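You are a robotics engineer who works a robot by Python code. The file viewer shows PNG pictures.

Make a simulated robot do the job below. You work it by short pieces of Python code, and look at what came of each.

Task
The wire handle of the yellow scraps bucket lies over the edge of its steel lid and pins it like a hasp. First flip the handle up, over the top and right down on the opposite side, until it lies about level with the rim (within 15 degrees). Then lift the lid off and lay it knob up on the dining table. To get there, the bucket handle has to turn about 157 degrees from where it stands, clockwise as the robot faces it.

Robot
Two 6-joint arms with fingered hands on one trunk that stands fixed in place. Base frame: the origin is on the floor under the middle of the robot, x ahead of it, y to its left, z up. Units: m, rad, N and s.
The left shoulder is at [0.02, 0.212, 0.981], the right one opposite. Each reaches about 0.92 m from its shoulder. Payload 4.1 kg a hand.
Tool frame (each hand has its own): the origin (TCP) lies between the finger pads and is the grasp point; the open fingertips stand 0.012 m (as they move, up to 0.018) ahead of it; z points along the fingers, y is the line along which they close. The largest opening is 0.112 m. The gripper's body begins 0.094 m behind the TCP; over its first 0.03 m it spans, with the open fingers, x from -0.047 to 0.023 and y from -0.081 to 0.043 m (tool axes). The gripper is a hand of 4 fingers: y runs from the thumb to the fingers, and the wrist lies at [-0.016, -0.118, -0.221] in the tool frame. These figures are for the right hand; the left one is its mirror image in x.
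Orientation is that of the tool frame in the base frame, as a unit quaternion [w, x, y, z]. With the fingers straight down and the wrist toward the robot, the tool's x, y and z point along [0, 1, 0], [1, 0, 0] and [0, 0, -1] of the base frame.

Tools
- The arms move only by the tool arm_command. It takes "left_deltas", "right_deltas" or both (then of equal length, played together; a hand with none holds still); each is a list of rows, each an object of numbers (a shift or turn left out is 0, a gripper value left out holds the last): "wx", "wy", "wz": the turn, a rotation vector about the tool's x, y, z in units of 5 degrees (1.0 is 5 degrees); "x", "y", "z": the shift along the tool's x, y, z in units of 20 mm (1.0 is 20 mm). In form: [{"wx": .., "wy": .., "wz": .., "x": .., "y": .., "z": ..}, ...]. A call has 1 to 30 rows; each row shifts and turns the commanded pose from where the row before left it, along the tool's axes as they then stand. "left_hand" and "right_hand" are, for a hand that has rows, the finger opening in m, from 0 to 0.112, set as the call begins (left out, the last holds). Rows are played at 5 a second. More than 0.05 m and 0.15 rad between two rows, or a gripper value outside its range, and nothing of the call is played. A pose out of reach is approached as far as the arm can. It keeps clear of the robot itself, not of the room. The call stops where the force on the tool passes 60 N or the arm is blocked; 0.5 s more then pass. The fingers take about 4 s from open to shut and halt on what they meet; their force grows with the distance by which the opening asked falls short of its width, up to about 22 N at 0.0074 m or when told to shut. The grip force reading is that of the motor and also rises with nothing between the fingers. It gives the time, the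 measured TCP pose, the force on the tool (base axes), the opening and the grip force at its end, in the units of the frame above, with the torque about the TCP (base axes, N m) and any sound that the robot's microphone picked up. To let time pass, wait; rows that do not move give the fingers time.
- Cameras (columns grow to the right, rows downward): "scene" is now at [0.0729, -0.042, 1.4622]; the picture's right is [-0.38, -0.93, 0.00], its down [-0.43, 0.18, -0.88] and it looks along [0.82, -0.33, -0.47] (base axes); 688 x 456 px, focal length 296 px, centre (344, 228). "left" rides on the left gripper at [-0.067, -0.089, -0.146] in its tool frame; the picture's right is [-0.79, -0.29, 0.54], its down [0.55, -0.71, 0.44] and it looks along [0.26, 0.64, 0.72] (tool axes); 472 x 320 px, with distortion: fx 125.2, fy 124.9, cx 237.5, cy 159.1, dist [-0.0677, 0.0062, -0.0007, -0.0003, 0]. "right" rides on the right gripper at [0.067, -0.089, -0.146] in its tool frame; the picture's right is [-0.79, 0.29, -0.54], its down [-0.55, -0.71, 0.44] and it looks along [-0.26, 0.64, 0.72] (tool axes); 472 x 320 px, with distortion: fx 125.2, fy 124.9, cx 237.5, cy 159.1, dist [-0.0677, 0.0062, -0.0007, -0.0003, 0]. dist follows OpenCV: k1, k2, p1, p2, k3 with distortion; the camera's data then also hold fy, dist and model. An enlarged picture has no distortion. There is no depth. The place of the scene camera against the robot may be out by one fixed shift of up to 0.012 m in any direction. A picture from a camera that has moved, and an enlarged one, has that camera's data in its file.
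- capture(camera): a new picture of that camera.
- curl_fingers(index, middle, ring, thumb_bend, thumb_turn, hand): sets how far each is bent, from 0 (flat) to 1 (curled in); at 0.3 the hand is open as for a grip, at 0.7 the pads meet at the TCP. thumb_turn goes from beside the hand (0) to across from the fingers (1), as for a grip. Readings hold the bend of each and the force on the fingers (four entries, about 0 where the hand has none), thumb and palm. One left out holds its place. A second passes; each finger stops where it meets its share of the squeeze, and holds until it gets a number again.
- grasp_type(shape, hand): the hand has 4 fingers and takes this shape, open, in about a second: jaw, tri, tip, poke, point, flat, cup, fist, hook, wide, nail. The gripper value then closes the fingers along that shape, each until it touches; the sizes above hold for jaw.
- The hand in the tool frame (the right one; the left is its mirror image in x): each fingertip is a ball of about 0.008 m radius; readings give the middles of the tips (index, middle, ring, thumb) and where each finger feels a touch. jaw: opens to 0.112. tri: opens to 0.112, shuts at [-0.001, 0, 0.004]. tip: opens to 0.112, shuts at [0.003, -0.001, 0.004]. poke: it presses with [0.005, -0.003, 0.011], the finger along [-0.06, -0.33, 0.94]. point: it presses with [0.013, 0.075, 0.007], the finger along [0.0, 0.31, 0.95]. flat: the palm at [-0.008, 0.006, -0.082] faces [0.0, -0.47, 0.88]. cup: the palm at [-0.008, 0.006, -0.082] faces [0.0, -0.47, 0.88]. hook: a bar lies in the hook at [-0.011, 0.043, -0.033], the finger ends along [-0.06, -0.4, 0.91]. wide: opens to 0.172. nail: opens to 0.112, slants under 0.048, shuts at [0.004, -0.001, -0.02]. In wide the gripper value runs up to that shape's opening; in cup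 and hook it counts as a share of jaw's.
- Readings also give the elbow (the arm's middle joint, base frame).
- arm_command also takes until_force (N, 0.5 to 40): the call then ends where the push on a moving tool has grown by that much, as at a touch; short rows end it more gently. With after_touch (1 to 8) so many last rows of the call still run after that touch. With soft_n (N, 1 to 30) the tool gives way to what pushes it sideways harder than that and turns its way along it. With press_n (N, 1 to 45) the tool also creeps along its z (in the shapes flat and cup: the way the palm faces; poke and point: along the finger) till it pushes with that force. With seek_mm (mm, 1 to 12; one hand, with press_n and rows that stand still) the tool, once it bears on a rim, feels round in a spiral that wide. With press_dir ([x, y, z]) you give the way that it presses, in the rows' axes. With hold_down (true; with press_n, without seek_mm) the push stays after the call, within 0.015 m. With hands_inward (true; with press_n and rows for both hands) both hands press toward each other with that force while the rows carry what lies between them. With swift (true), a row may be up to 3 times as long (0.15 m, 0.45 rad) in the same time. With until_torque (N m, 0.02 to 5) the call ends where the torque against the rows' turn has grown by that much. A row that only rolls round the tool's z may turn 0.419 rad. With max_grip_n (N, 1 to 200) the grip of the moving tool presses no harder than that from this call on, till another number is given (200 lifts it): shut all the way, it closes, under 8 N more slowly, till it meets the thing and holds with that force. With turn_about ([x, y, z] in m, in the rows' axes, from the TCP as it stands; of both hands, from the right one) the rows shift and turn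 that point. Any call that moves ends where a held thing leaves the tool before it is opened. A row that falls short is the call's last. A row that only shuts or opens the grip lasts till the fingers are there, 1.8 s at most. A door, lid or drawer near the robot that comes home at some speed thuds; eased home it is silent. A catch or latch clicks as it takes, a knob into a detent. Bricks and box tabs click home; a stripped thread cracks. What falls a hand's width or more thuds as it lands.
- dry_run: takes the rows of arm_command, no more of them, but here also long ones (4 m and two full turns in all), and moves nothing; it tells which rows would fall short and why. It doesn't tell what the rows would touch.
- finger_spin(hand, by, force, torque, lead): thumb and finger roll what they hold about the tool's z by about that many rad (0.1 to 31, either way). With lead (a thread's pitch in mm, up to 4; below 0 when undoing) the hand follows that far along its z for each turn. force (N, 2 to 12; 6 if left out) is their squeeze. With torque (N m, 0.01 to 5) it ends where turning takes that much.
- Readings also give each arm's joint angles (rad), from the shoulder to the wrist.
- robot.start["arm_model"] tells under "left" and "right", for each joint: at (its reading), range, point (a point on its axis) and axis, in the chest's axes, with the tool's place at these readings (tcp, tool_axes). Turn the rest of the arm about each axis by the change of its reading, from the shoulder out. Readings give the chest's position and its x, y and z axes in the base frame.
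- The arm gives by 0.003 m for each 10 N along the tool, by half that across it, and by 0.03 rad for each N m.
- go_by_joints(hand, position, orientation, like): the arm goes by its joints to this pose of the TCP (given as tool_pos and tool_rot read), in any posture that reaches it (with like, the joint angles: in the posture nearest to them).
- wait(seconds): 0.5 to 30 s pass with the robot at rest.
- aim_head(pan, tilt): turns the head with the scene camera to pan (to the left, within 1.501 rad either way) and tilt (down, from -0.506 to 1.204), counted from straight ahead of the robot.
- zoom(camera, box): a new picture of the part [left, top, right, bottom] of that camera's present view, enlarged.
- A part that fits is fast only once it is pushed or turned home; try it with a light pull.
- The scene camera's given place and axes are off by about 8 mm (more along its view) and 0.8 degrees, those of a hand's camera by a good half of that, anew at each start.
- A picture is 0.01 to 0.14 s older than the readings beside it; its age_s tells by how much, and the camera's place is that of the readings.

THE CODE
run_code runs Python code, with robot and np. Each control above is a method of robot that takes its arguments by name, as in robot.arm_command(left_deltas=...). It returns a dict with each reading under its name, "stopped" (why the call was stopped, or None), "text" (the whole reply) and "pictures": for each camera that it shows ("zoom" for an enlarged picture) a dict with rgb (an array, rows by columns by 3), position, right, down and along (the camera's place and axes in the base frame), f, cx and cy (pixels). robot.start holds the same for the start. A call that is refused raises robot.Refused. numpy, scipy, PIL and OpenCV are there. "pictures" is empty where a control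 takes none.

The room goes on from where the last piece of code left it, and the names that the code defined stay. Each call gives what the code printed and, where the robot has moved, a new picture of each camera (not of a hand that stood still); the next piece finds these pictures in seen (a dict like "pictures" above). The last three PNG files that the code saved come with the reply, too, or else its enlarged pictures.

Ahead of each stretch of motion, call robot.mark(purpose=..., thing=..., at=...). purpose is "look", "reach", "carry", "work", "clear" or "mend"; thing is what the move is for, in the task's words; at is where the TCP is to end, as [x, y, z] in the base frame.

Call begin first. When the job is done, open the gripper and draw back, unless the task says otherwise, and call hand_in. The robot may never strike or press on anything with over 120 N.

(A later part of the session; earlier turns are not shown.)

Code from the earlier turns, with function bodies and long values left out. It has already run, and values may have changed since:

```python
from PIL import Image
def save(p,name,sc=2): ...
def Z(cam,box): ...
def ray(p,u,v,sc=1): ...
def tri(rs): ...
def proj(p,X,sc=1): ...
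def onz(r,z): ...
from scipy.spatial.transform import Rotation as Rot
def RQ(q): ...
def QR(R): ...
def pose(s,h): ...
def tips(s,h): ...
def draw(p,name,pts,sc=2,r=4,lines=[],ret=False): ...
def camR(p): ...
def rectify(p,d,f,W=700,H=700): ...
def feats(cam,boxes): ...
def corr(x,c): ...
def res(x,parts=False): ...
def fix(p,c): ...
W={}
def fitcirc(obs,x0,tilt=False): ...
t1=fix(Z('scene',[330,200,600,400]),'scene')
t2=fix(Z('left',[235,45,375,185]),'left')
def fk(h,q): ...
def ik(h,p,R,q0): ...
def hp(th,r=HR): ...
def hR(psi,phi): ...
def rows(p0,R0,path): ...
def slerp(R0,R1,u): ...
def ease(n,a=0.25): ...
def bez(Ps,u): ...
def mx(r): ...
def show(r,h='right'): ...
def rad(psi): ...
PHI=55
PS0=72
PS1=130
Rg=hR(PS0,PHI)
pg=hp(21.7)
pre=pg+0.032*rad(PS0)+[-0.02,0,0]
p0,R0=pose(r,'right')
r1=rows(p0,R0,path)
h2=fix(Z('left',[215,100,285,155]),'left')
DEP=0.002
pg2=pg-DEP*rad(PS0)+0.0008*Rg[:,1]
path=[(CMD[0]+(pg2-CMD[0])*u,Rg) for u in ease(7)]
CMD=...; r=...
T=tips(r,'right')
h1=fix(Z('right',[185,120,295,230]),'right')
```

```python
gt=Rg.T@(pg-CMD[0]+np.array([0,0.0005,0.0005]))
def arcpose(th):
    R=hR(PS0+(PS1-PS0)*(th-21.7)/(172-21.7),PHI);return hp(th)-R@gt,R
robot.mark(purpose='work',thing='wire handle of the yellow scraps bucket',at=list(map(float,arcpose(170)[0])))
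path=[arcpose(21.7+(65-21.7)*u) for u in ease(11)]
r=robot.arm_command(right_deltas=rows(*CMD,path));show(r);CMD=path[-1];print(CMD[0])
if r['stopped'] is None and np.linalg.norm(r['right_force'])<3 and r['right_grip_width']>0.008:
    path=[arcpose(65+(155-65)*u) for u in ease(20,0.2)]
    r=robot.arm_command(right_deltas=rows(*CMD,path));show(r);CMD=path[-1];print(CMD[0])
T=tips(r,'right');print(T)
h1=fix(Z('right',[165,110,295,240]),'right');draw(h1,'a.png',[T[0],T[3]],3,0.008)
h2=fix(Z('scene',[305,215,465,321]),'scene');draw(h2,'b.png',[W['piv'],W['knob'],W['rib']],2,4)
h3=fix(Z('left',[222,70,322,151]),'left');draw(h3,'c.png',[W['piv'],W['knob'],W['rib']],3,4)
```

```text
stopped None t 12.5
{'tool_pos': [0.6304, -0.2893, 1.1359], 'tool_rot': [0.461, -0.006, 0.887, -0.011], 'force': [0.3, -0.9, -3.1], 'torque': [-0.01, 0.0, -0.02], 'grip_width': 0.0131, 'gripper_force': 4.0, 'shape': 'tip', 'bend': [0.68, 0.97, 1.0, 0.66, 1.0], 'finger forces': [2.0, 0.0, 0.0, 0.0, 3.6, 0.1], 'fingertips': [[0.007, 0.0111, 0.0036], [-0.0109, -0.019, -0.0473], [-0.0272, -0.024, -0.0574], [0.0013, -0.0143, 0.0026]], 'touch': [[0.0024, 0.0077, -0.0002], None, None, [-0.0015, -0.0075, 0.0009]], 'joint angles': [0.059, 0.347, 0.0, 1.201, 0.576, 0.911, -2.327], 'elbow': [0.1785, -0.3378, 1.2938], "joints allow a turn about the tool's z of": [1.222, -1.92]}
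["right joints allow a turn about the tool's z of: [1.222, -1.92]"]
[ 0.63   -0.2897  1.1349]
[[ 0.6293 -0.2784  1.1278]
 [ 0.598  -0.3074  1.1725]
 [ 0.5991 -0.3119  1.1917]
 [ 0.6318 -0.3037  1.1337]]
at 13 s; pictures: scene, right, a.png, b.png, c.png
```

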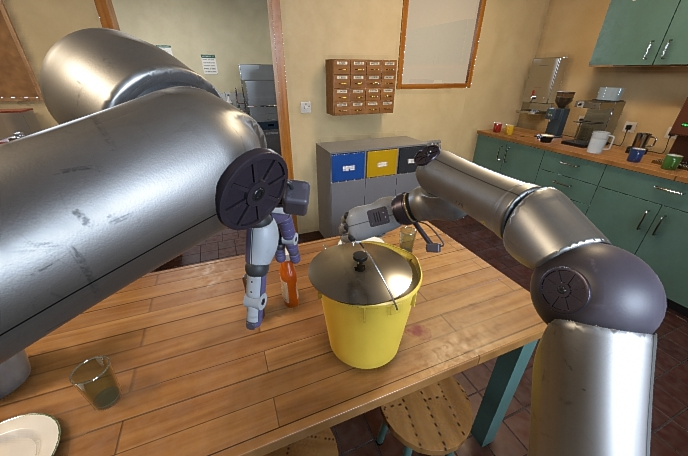

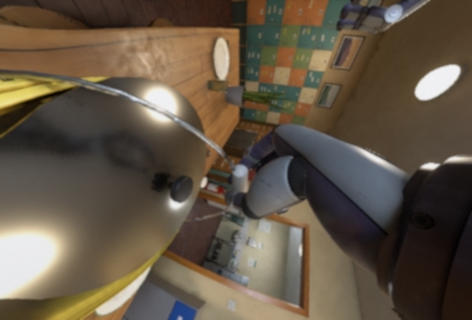

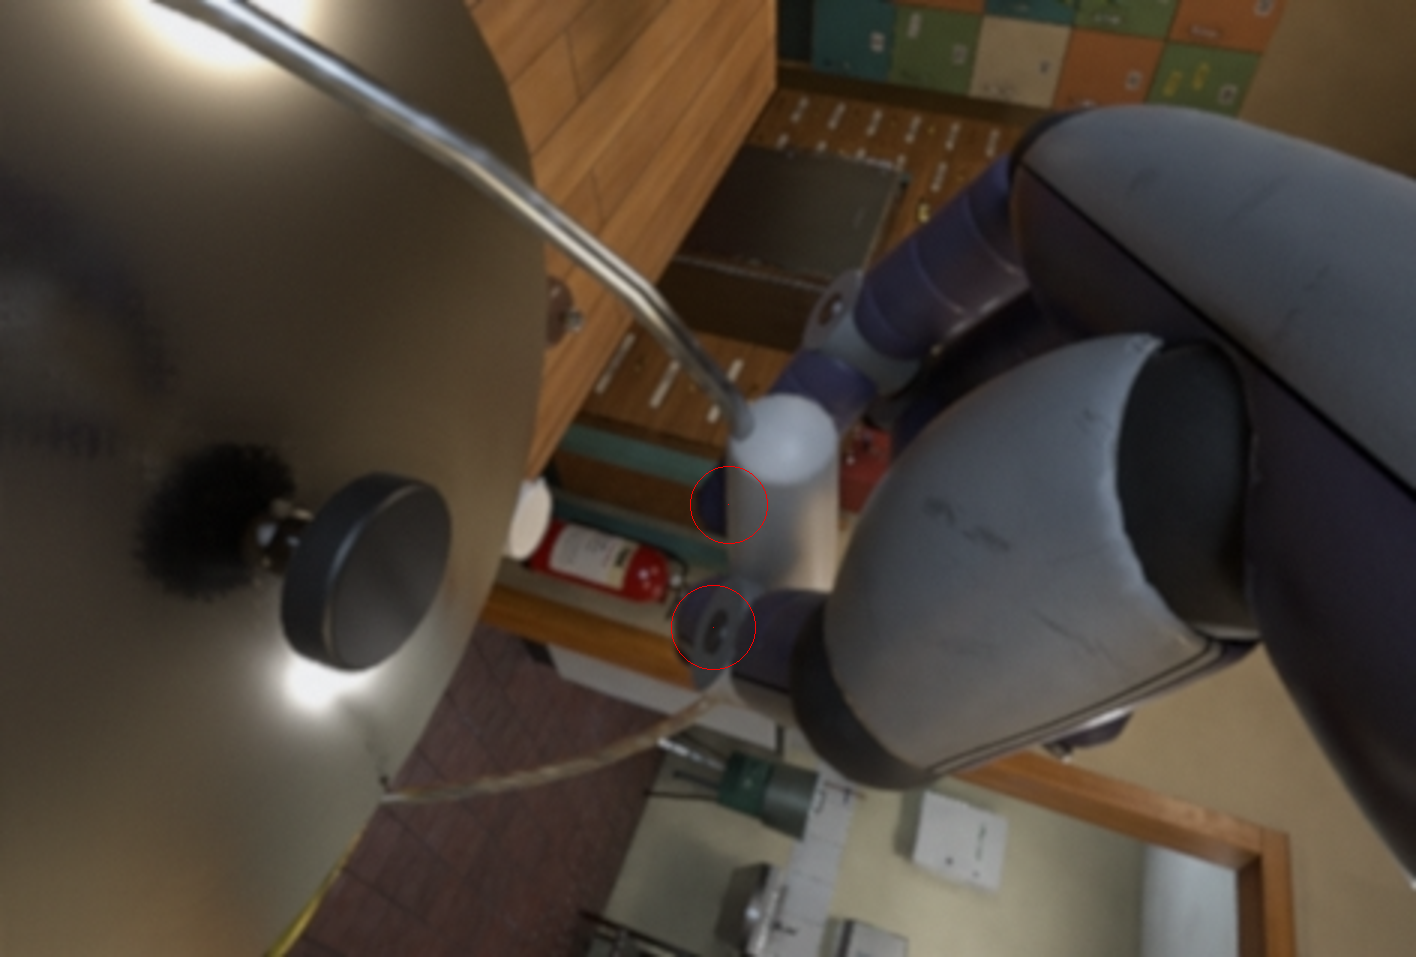

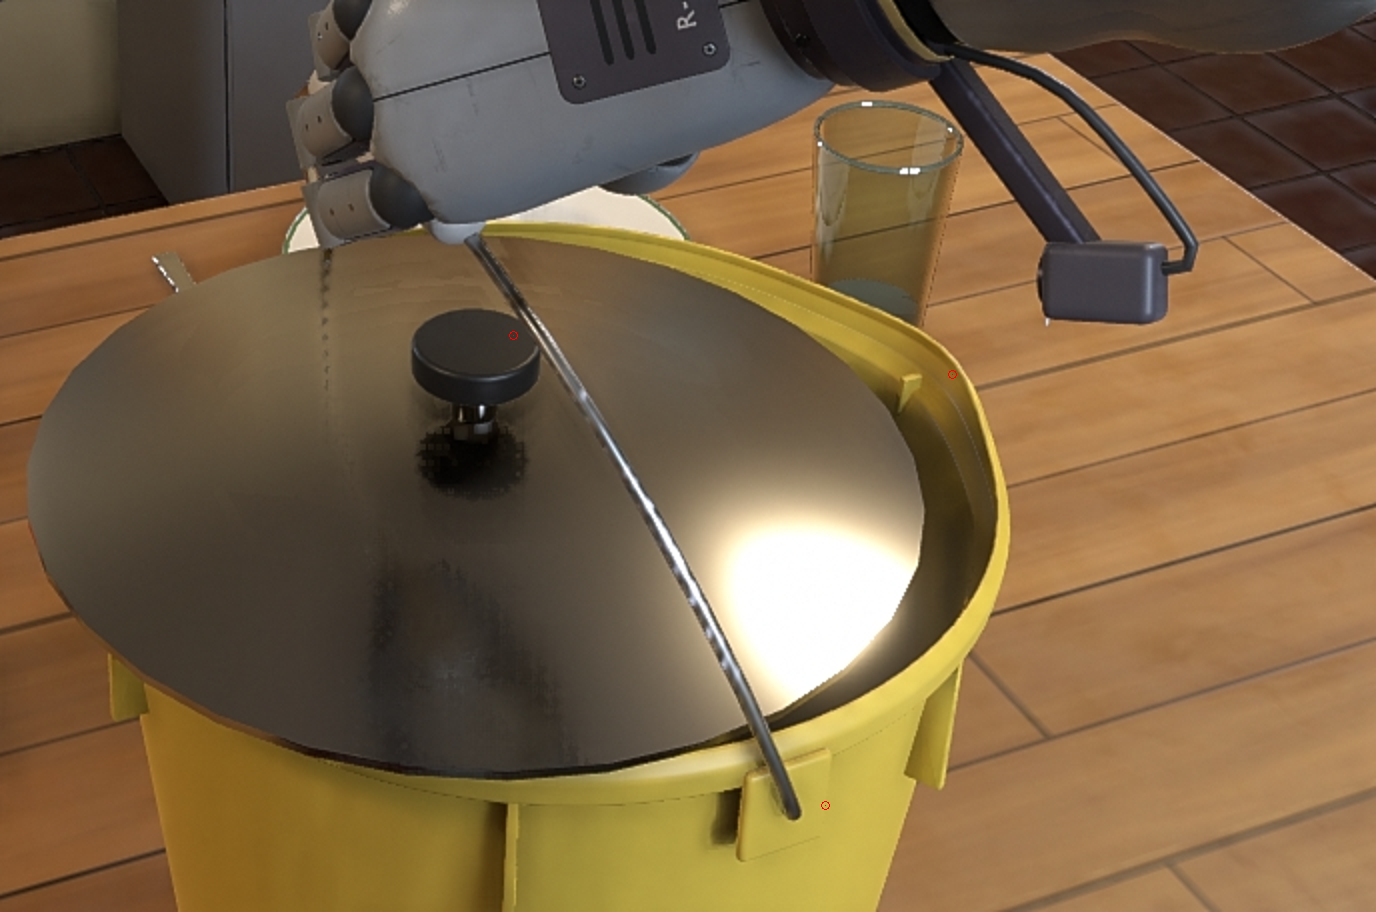

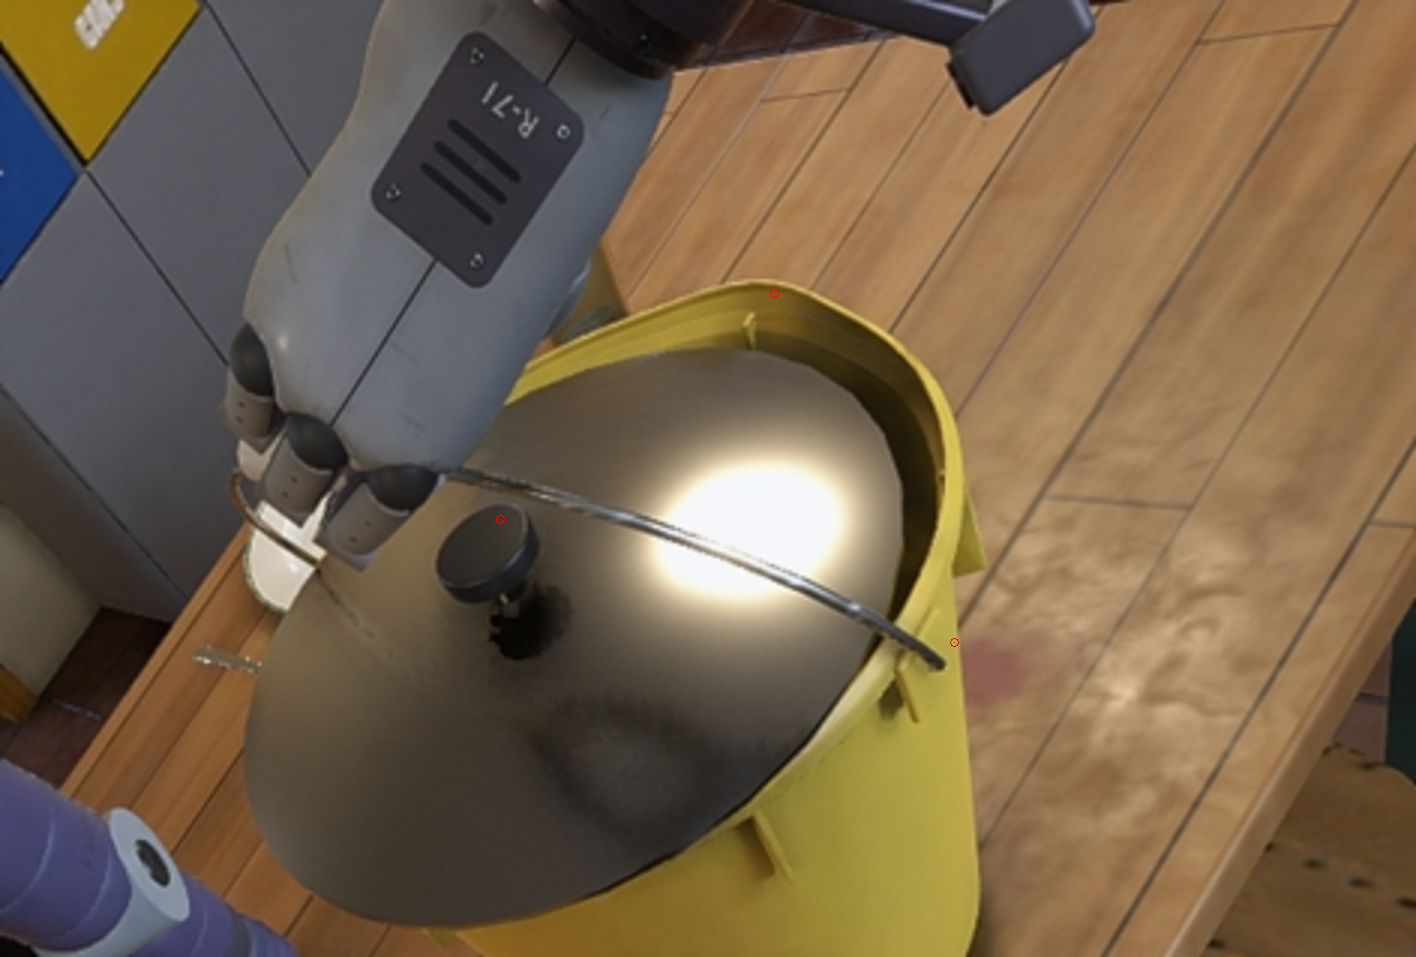

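```python
for k,(a,b) in {'knob':((475,342),(484,548)),'piv':((795,812),(938,665)),'rib':((910,378),(751,316)),'plateTR':((830,750),(935,607))}.items():
    X,e=tri([ray(h2,*a,2),ray(h3,*b,3)]);o,d=ray(h2,*a,2);Y=o+d*(W[k][0]-o[0])/d[0];print(k,X-W[k],e,Y-W[k])
print(tri([ray(h2,475,342,2),ray(h1,388,575,3)]))
t1b=fix(Z('scene',[330,200,600,400]),'scene');t2b=fix(Z('left',[235,45,375,185]),'left')
def blend(a,b,name,sc,box):
    im=a['rgb'].astype(np.uint8).copy();g=lambda x:np.clip((x[...,1].astype(float)*1.0),0,255)
    im[...,0]=g(a['rgb']);im[...,1]=g(b['rgb']);im[...,2]=g(b['rgb'])
    im=Image.fromarray(im).crop(box);im.resize((im.width*sc,im.height*sc),Image.BICUBIC).save(name)
blend(t1,t1b,'a.png',3,(0,60,330,410));blend(t2,t2b,'b.png',5,(50,100,240,290))
save(t1b,'c.png',2)
```

```text
knob [-0.0072  0.0161  0.0057] [0.00038614346270812966, 0.0003861434627082872] [0.     0.0123 0.0008]
piv [ 0.0013  0.0086 -0.0005] [7.272011028252794e-05, 7.272011028258906e-05] [0.     0.0094 0.001 ]
rib [-0.0016  0.0175  0.0049] [0.0008846627346392788, 0.000884662734638837] [0.     0.0165 0.0027]
plateTR [0.0009 0.0098 0.0011] [0.0001959250207537237, 0.0001959250207538606] [0.     0.0103 0.0022]
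(array([ 0.6277, -0.3149,  1.072 ]), [0.0012608633053558854, 0.0012608633053559414])
at 13 s; pictures: a.png, b.png, c.png
```

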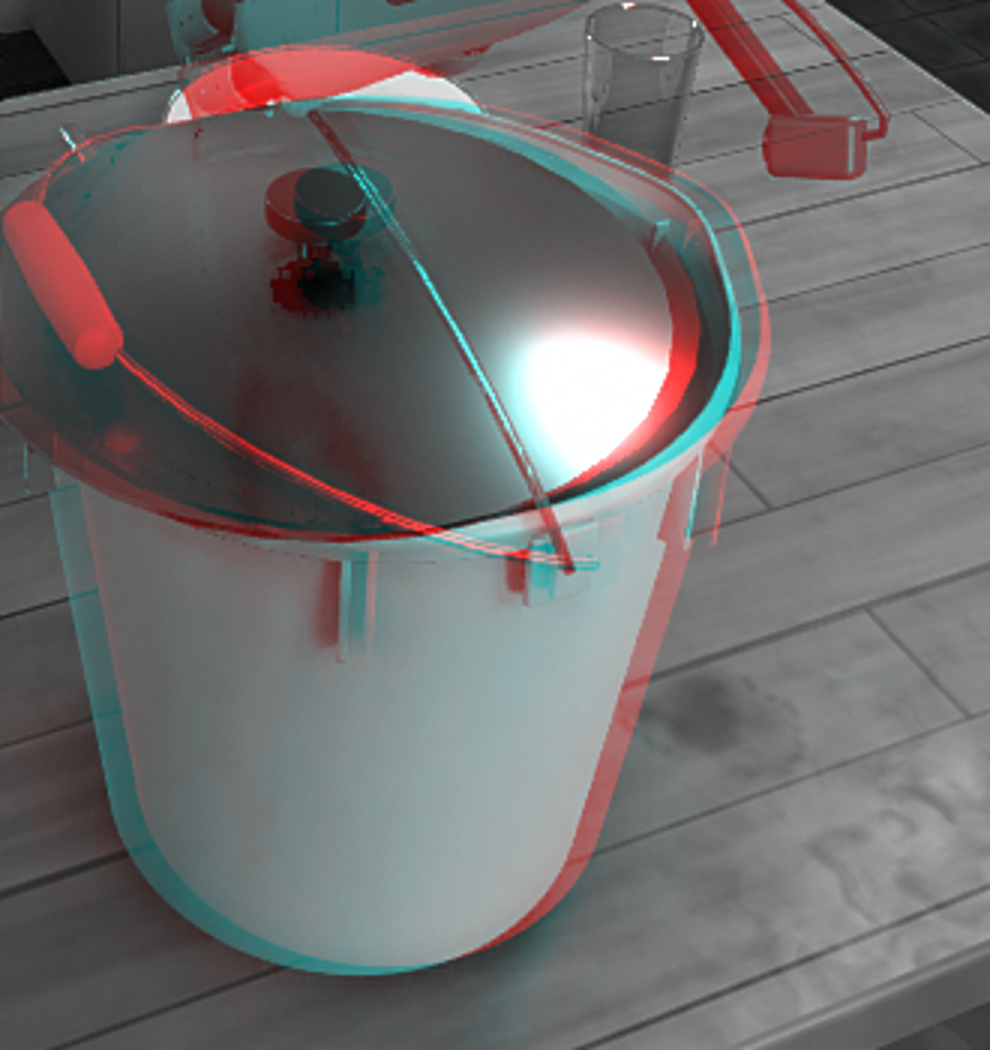

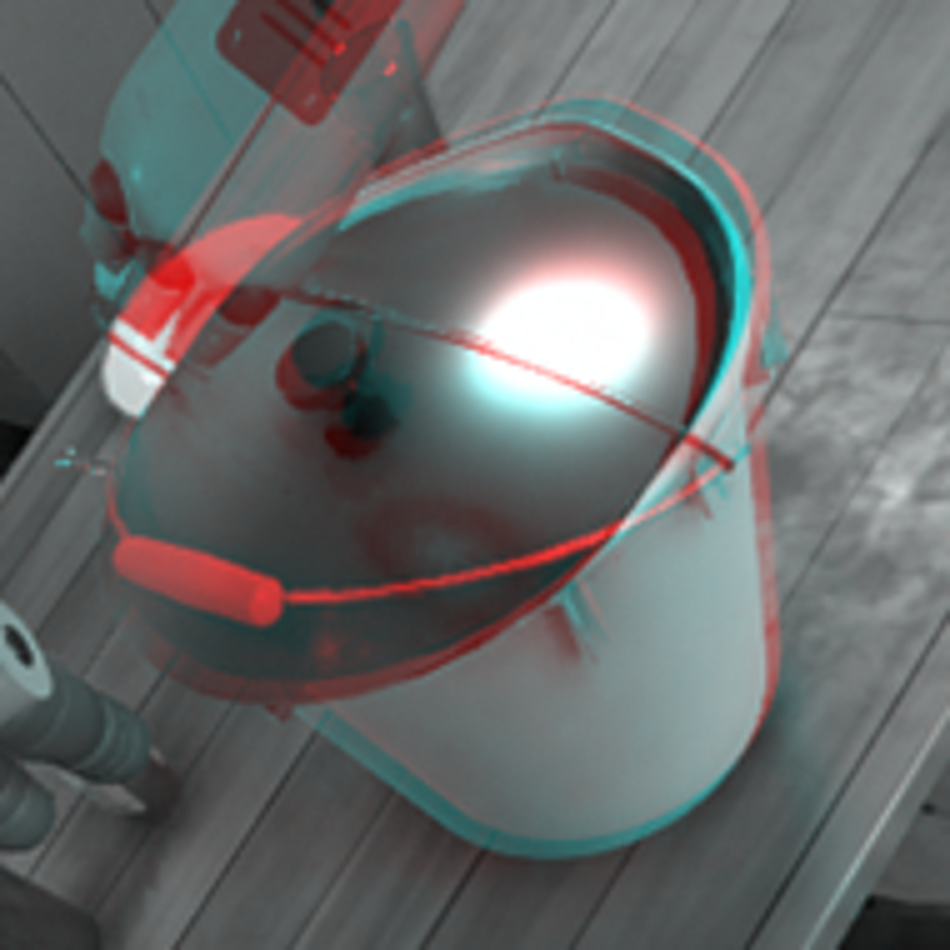

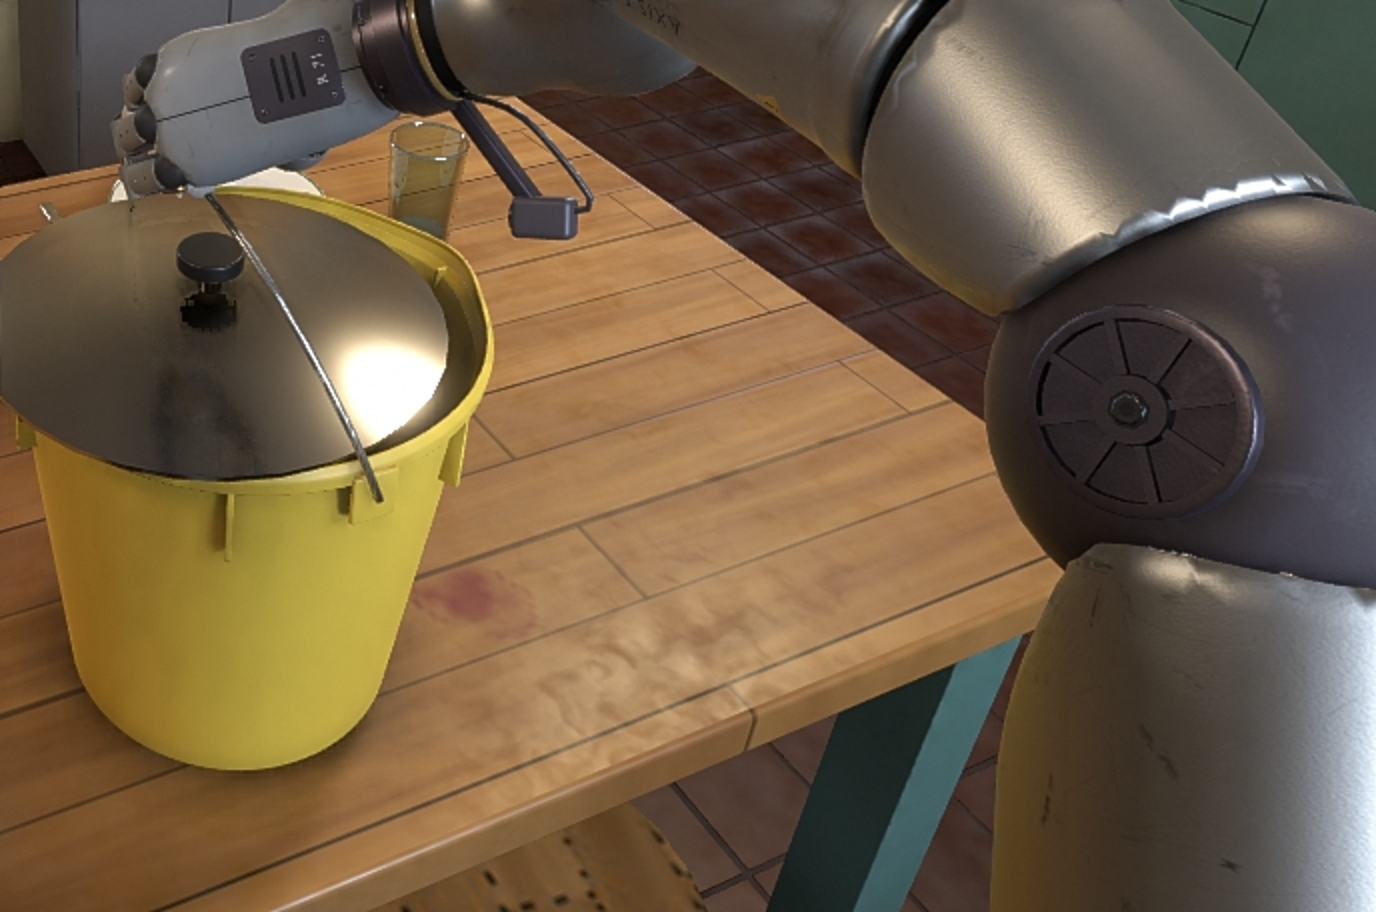

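```python
HC=np.array([0.630,-0.338,1.0066]);HR=0.144
def arcpose(th):
    psi=88.7+(134-88.7)*(th-70)/(172-70);return hp(th)-0.0045*rad(psi),hR(psi,PHI)
print(arcpose(70)[0],CMD[0])
robot.mark(purpose='work',thing='wire handle of the yellow scraps bucket',at=list(map(float,arcpose(170)[0])))
path=[arcpose(70+(125-70)*u) for u in ease(14,0.3)]
r=robot.arm_command(right_deltas=rows(*CMD,path),right_hand=0.020);show(r);CMD=path[-1];print(CMD[0])
W2={k:W[k]+[0,d,0] for k,d in (('piv',.0094),('knob',.0123),('rib',.0155))}
def look():
    global h1,h2,h3,T
    T=tips(r,'right');print(T)
    h1=fix(Z('right',[165,110,295,240]),'right');draw(h1,'a.png',[T[0],T[3]],3,0.008)
    h2=fix(Z('scene',[305,215,465,321]),'scene');draw(h2,'b.png',list(W2.values()),2,4)
    h3=fix(Z('left',[222,70,322,151]),'left');draw(h3,'c.png',list(W2.values()),3,4)
look()
```

```text
[ 0.63   -0.2887  1.1379] [ 0.63   -0.2897  1.1349]
stopped None t 15.8
{'tool_pos': [0.6274, -0.4188, 1.1218], 'tool_rot': [0.452, 0.091, 0.869, 0.178], 'force': [0.3, 0.7, -0.8], 'torque': [0.02, -0.02, 0.02], 'grip_width': 0.0206, 'gripper_force': 0.1, 'shape': 'tip', 'bend': [0.64, 0.92, 0.95, 0.64, 1.0], 'finger forces': [0.0, 0.1, 0.0, 0.1, 0.4, 0.1], 'fingertips': [[0.0082, 0.0172, 0.0044], [-0.0101, -0.017, -0.0369], [-0.0267, -0.0223, -0.048], [0.0011, -0.0193, 0.0043]], 'touch': [None, None, None, [-0.0008, -0.011, 0.002]], 'joint angles': [0.497, 0.585, 0.0, 0.754, 1.063, 1.401, -2.354], 'elbow': [0.226, -0.4166, 1.215], "joints allow a turn about the tool's z of": [2.094, -0.524]}
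["right joints allow a turn about the tool's z of: [2.094, -0.524]"]
[ 0.63   -0.4191  1.1208]
[[ 0.6262 -0.3994  1.12  ]
 [ 0.603  -0.446   1.1422]
 [ 0.6035 -0.4587  1.1585]
 [ 0.6303 -0.4352  1.1111]]
at 16 s; pictures: scene, right, a.png, b.png, c.png
```

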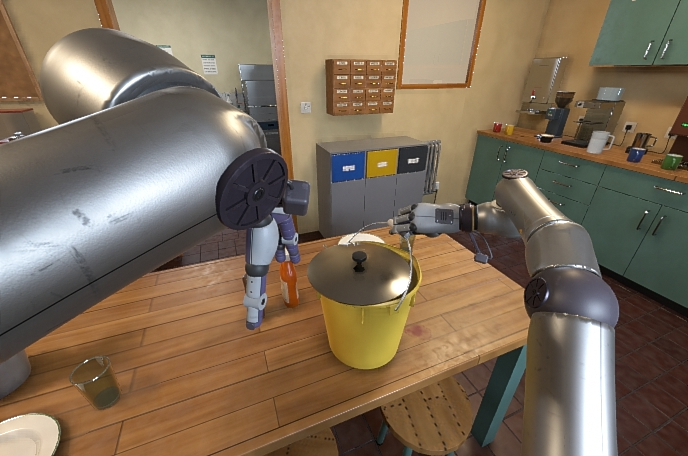

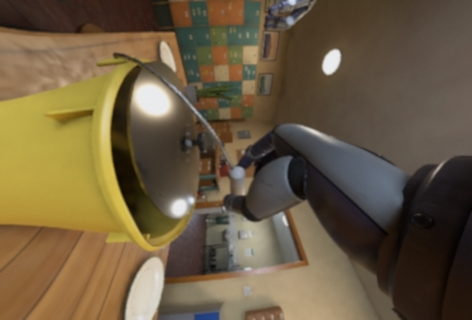

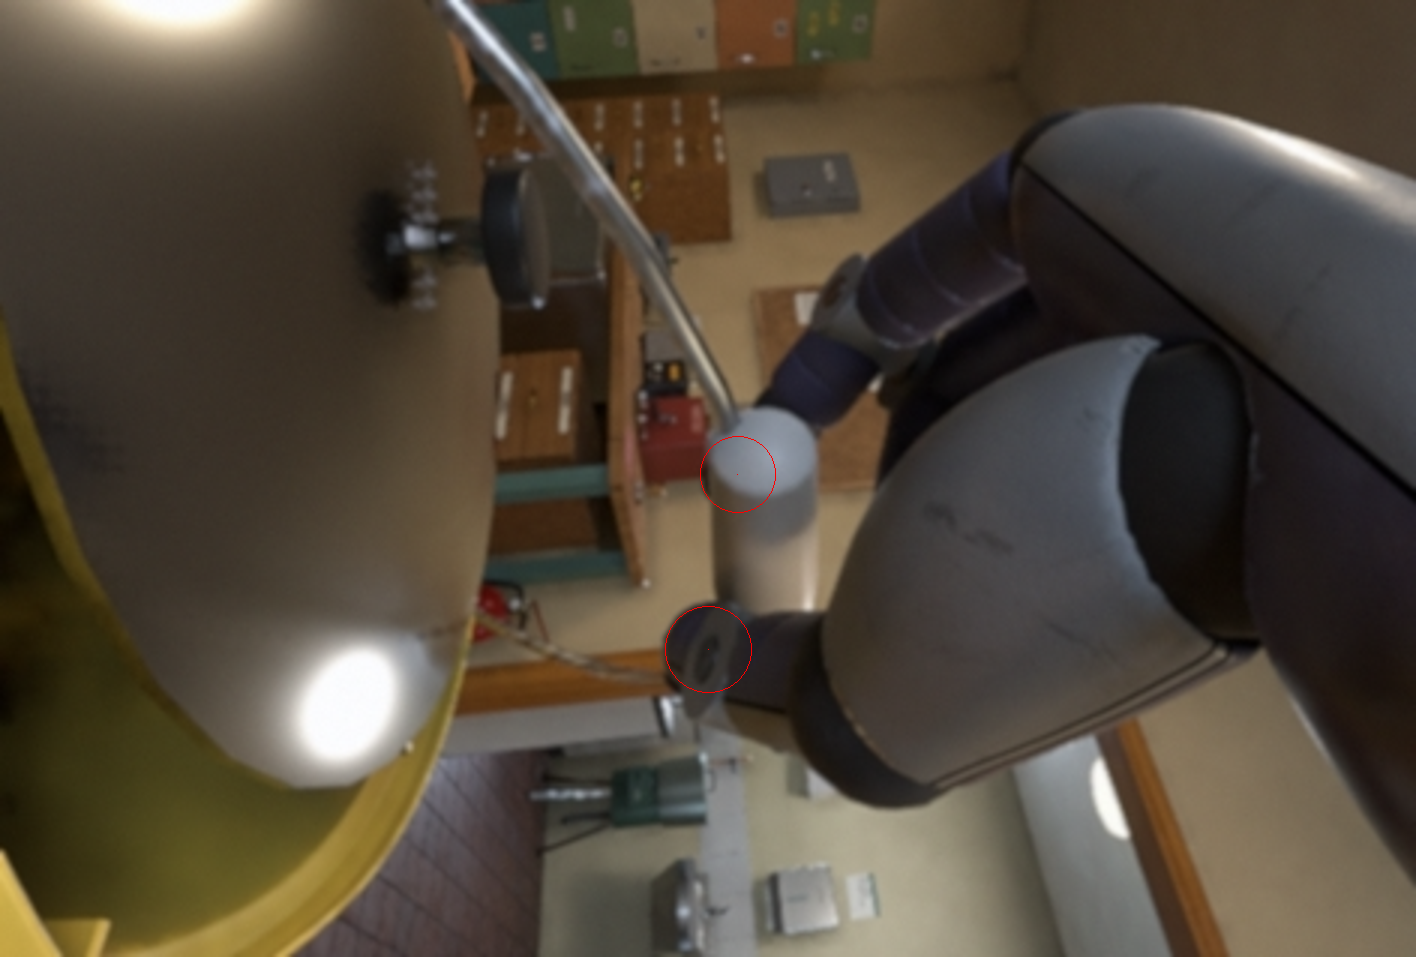

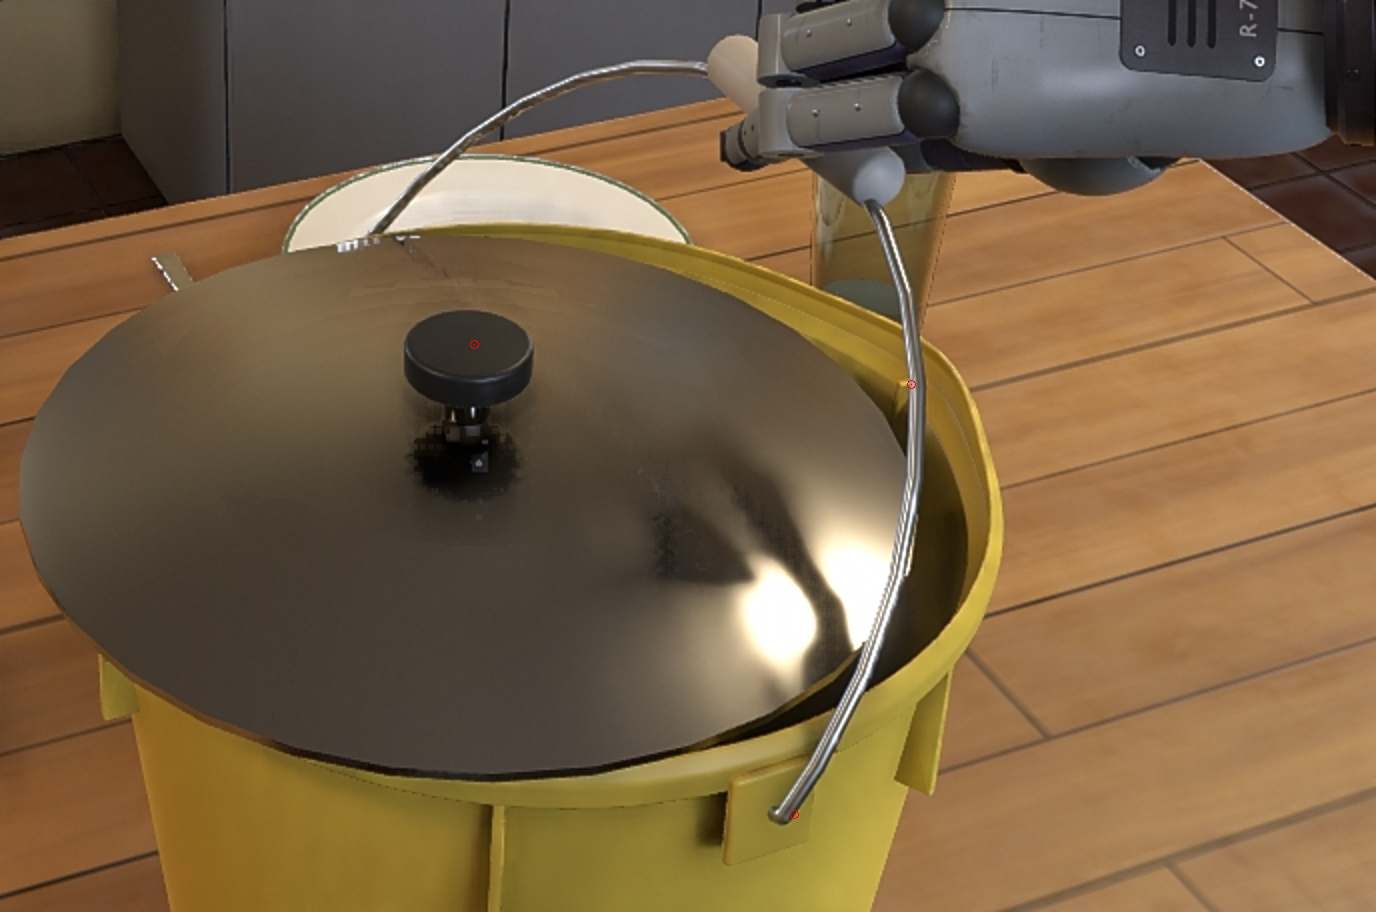

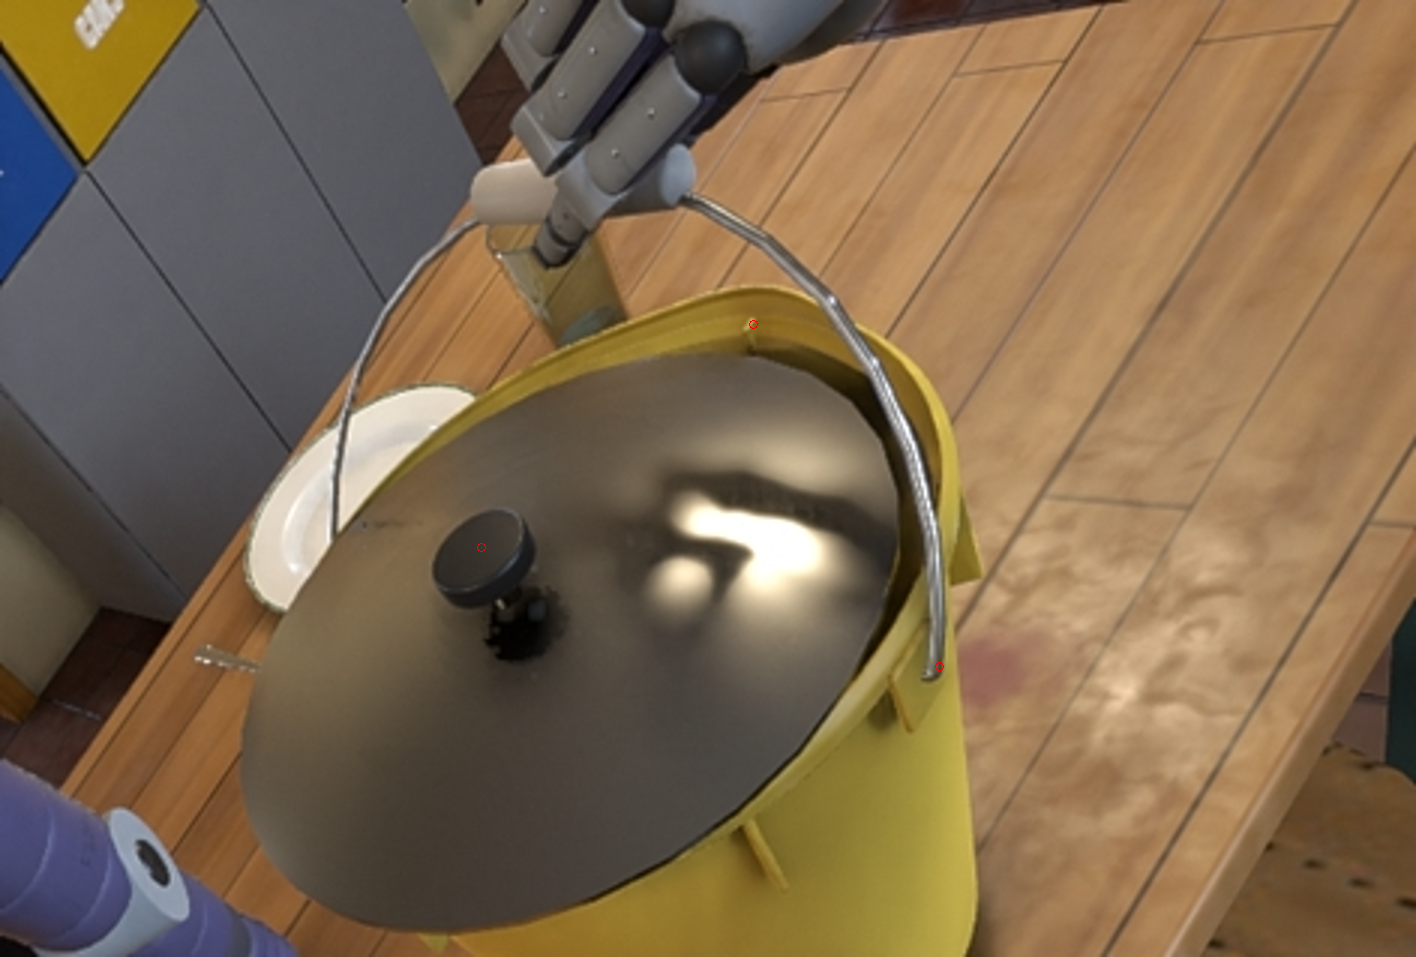

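```python
HC=np.array([0.630,-0.3365,1.0066])
ps125=88.7+(134-88.7)*55/102
def arcpose(th):
    psi=ps125+(122-ps125)*(th-125)/35;return hp(th)-0.0045*rad(psi),hR(psi,PHI)
path=[arcpose(125+(159-125)*u) for u in ease(11,0.3)]
robot.mark(purpose='work',thing='wire handle of the yellow scraps bucket',at=list(map(float,path[-1][0]+[0,-0.006,0])))
r=robot.arm_command(right_deltas=rows(*CMD,path));show(r);CMD=path[-1];print(CMD[0],tips(r,'right'))
if r['stopped'] is None and np.linalg.norm(r['right_force'])<2.5:
    path=[(CMD[0]+np.array([0,-0.006,0])*u,CMD[1]) for u in ease(7)]
    r=robot.arm_command(right_deltas=rows(*CMD,path),right_hand=0.055);show(r);CMD=path[-1]
look()
```

```text
stopped None t 18.5
{'tool_pos': [0.6267, -0.4697, 1.054], 'tool_rot': [0.444, 0.125, 0.853, 0.244], 'force': [0.4, -0.2, 0.0], 'torque': [0.0, 0.0, -0.03], 'grip_width': 0.0227, 'gripper_force': 0.0, 'shape': 'tip', 'bend': [0.64, 0.92, 0.95, 0.62, 1.0], 'finger forces': [0.0, 0.0, 0.0, 0.1, 0.7, 0.0], 'fingertips': [[0.0082, 0.0172, 0.0044], [-0.0101, -0.017, -0.0369], [-0.0267, -0.0223, -0.048], [0.0008, -0.0191, 0.0028]], 'touch': [None, None, None, [-0.0014, -0.0115, 0.0021]], 'joint angles': [0.653, 0.773, 0.0, 0.613, 1.223, 1.531, -2.374], 'elbow': [0.2486, -0.4571, 1.1461], "joints allow a turn about the tool's z of": [2.443, -0.349]}
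["right joints allow a turn about the tool's z of: [2.443, -0.349]"]
[ 0.63   -0.469   1.0546] [[ 0.6255 -0.4502  1.0552]
 [ 0.6024 -0.4998  1.07  ]
 [ 0.6028 -0.5148  1.0842]
 [ 0.6286 -0.4847  1.042 ]]
stopped None t 20.6
{'tool_pos': [0.6293, -0.4737, 1.0539], 'tool_rot': [0.444, 0.125, 0.853, 0.244], 'force': [0.8, 0.4, -0.5], 'torque': [0.02, -0.03, 0.0], 'grip_width': 0.0568, 'gripper_force': 0.1, 'shape': 'tip', 'bend': [0.51, 0.91, 0.94, 0.48, 1.0], 'finger forces': [0.0, 0.1, 0.0, 0.0, 0.0, 0.1], 'fingertips': [[0.0092, 0.0349, 0.0046], [-0.0109, -0.0159, -0.0345], [-0.0271, -0.0213, -0.0464], [-0.0003, -0.0369, 0.0037]], 'joint angles': [0.658, 0.796, 0.0, 0.559, 1.223, 1.548, -2.344], 'elbow': [0.248, -0.4601, 1.1388], "joints allow a turn about the tool's z of": [2.443, -0.175]}
["right joints allow a turn about the tool's z of: [2.443, -0.175]"]
[[ 0.6277 -0.4387  1.0637]
 [ 0.6074 -0.5024  1.0699]
 [ 0.607  -0.5176  1.0841]
 [ 0.6326 -0.5041  1.0329]]
at 21 s; pictures: scene, right, a.png, b.png, c.png
```

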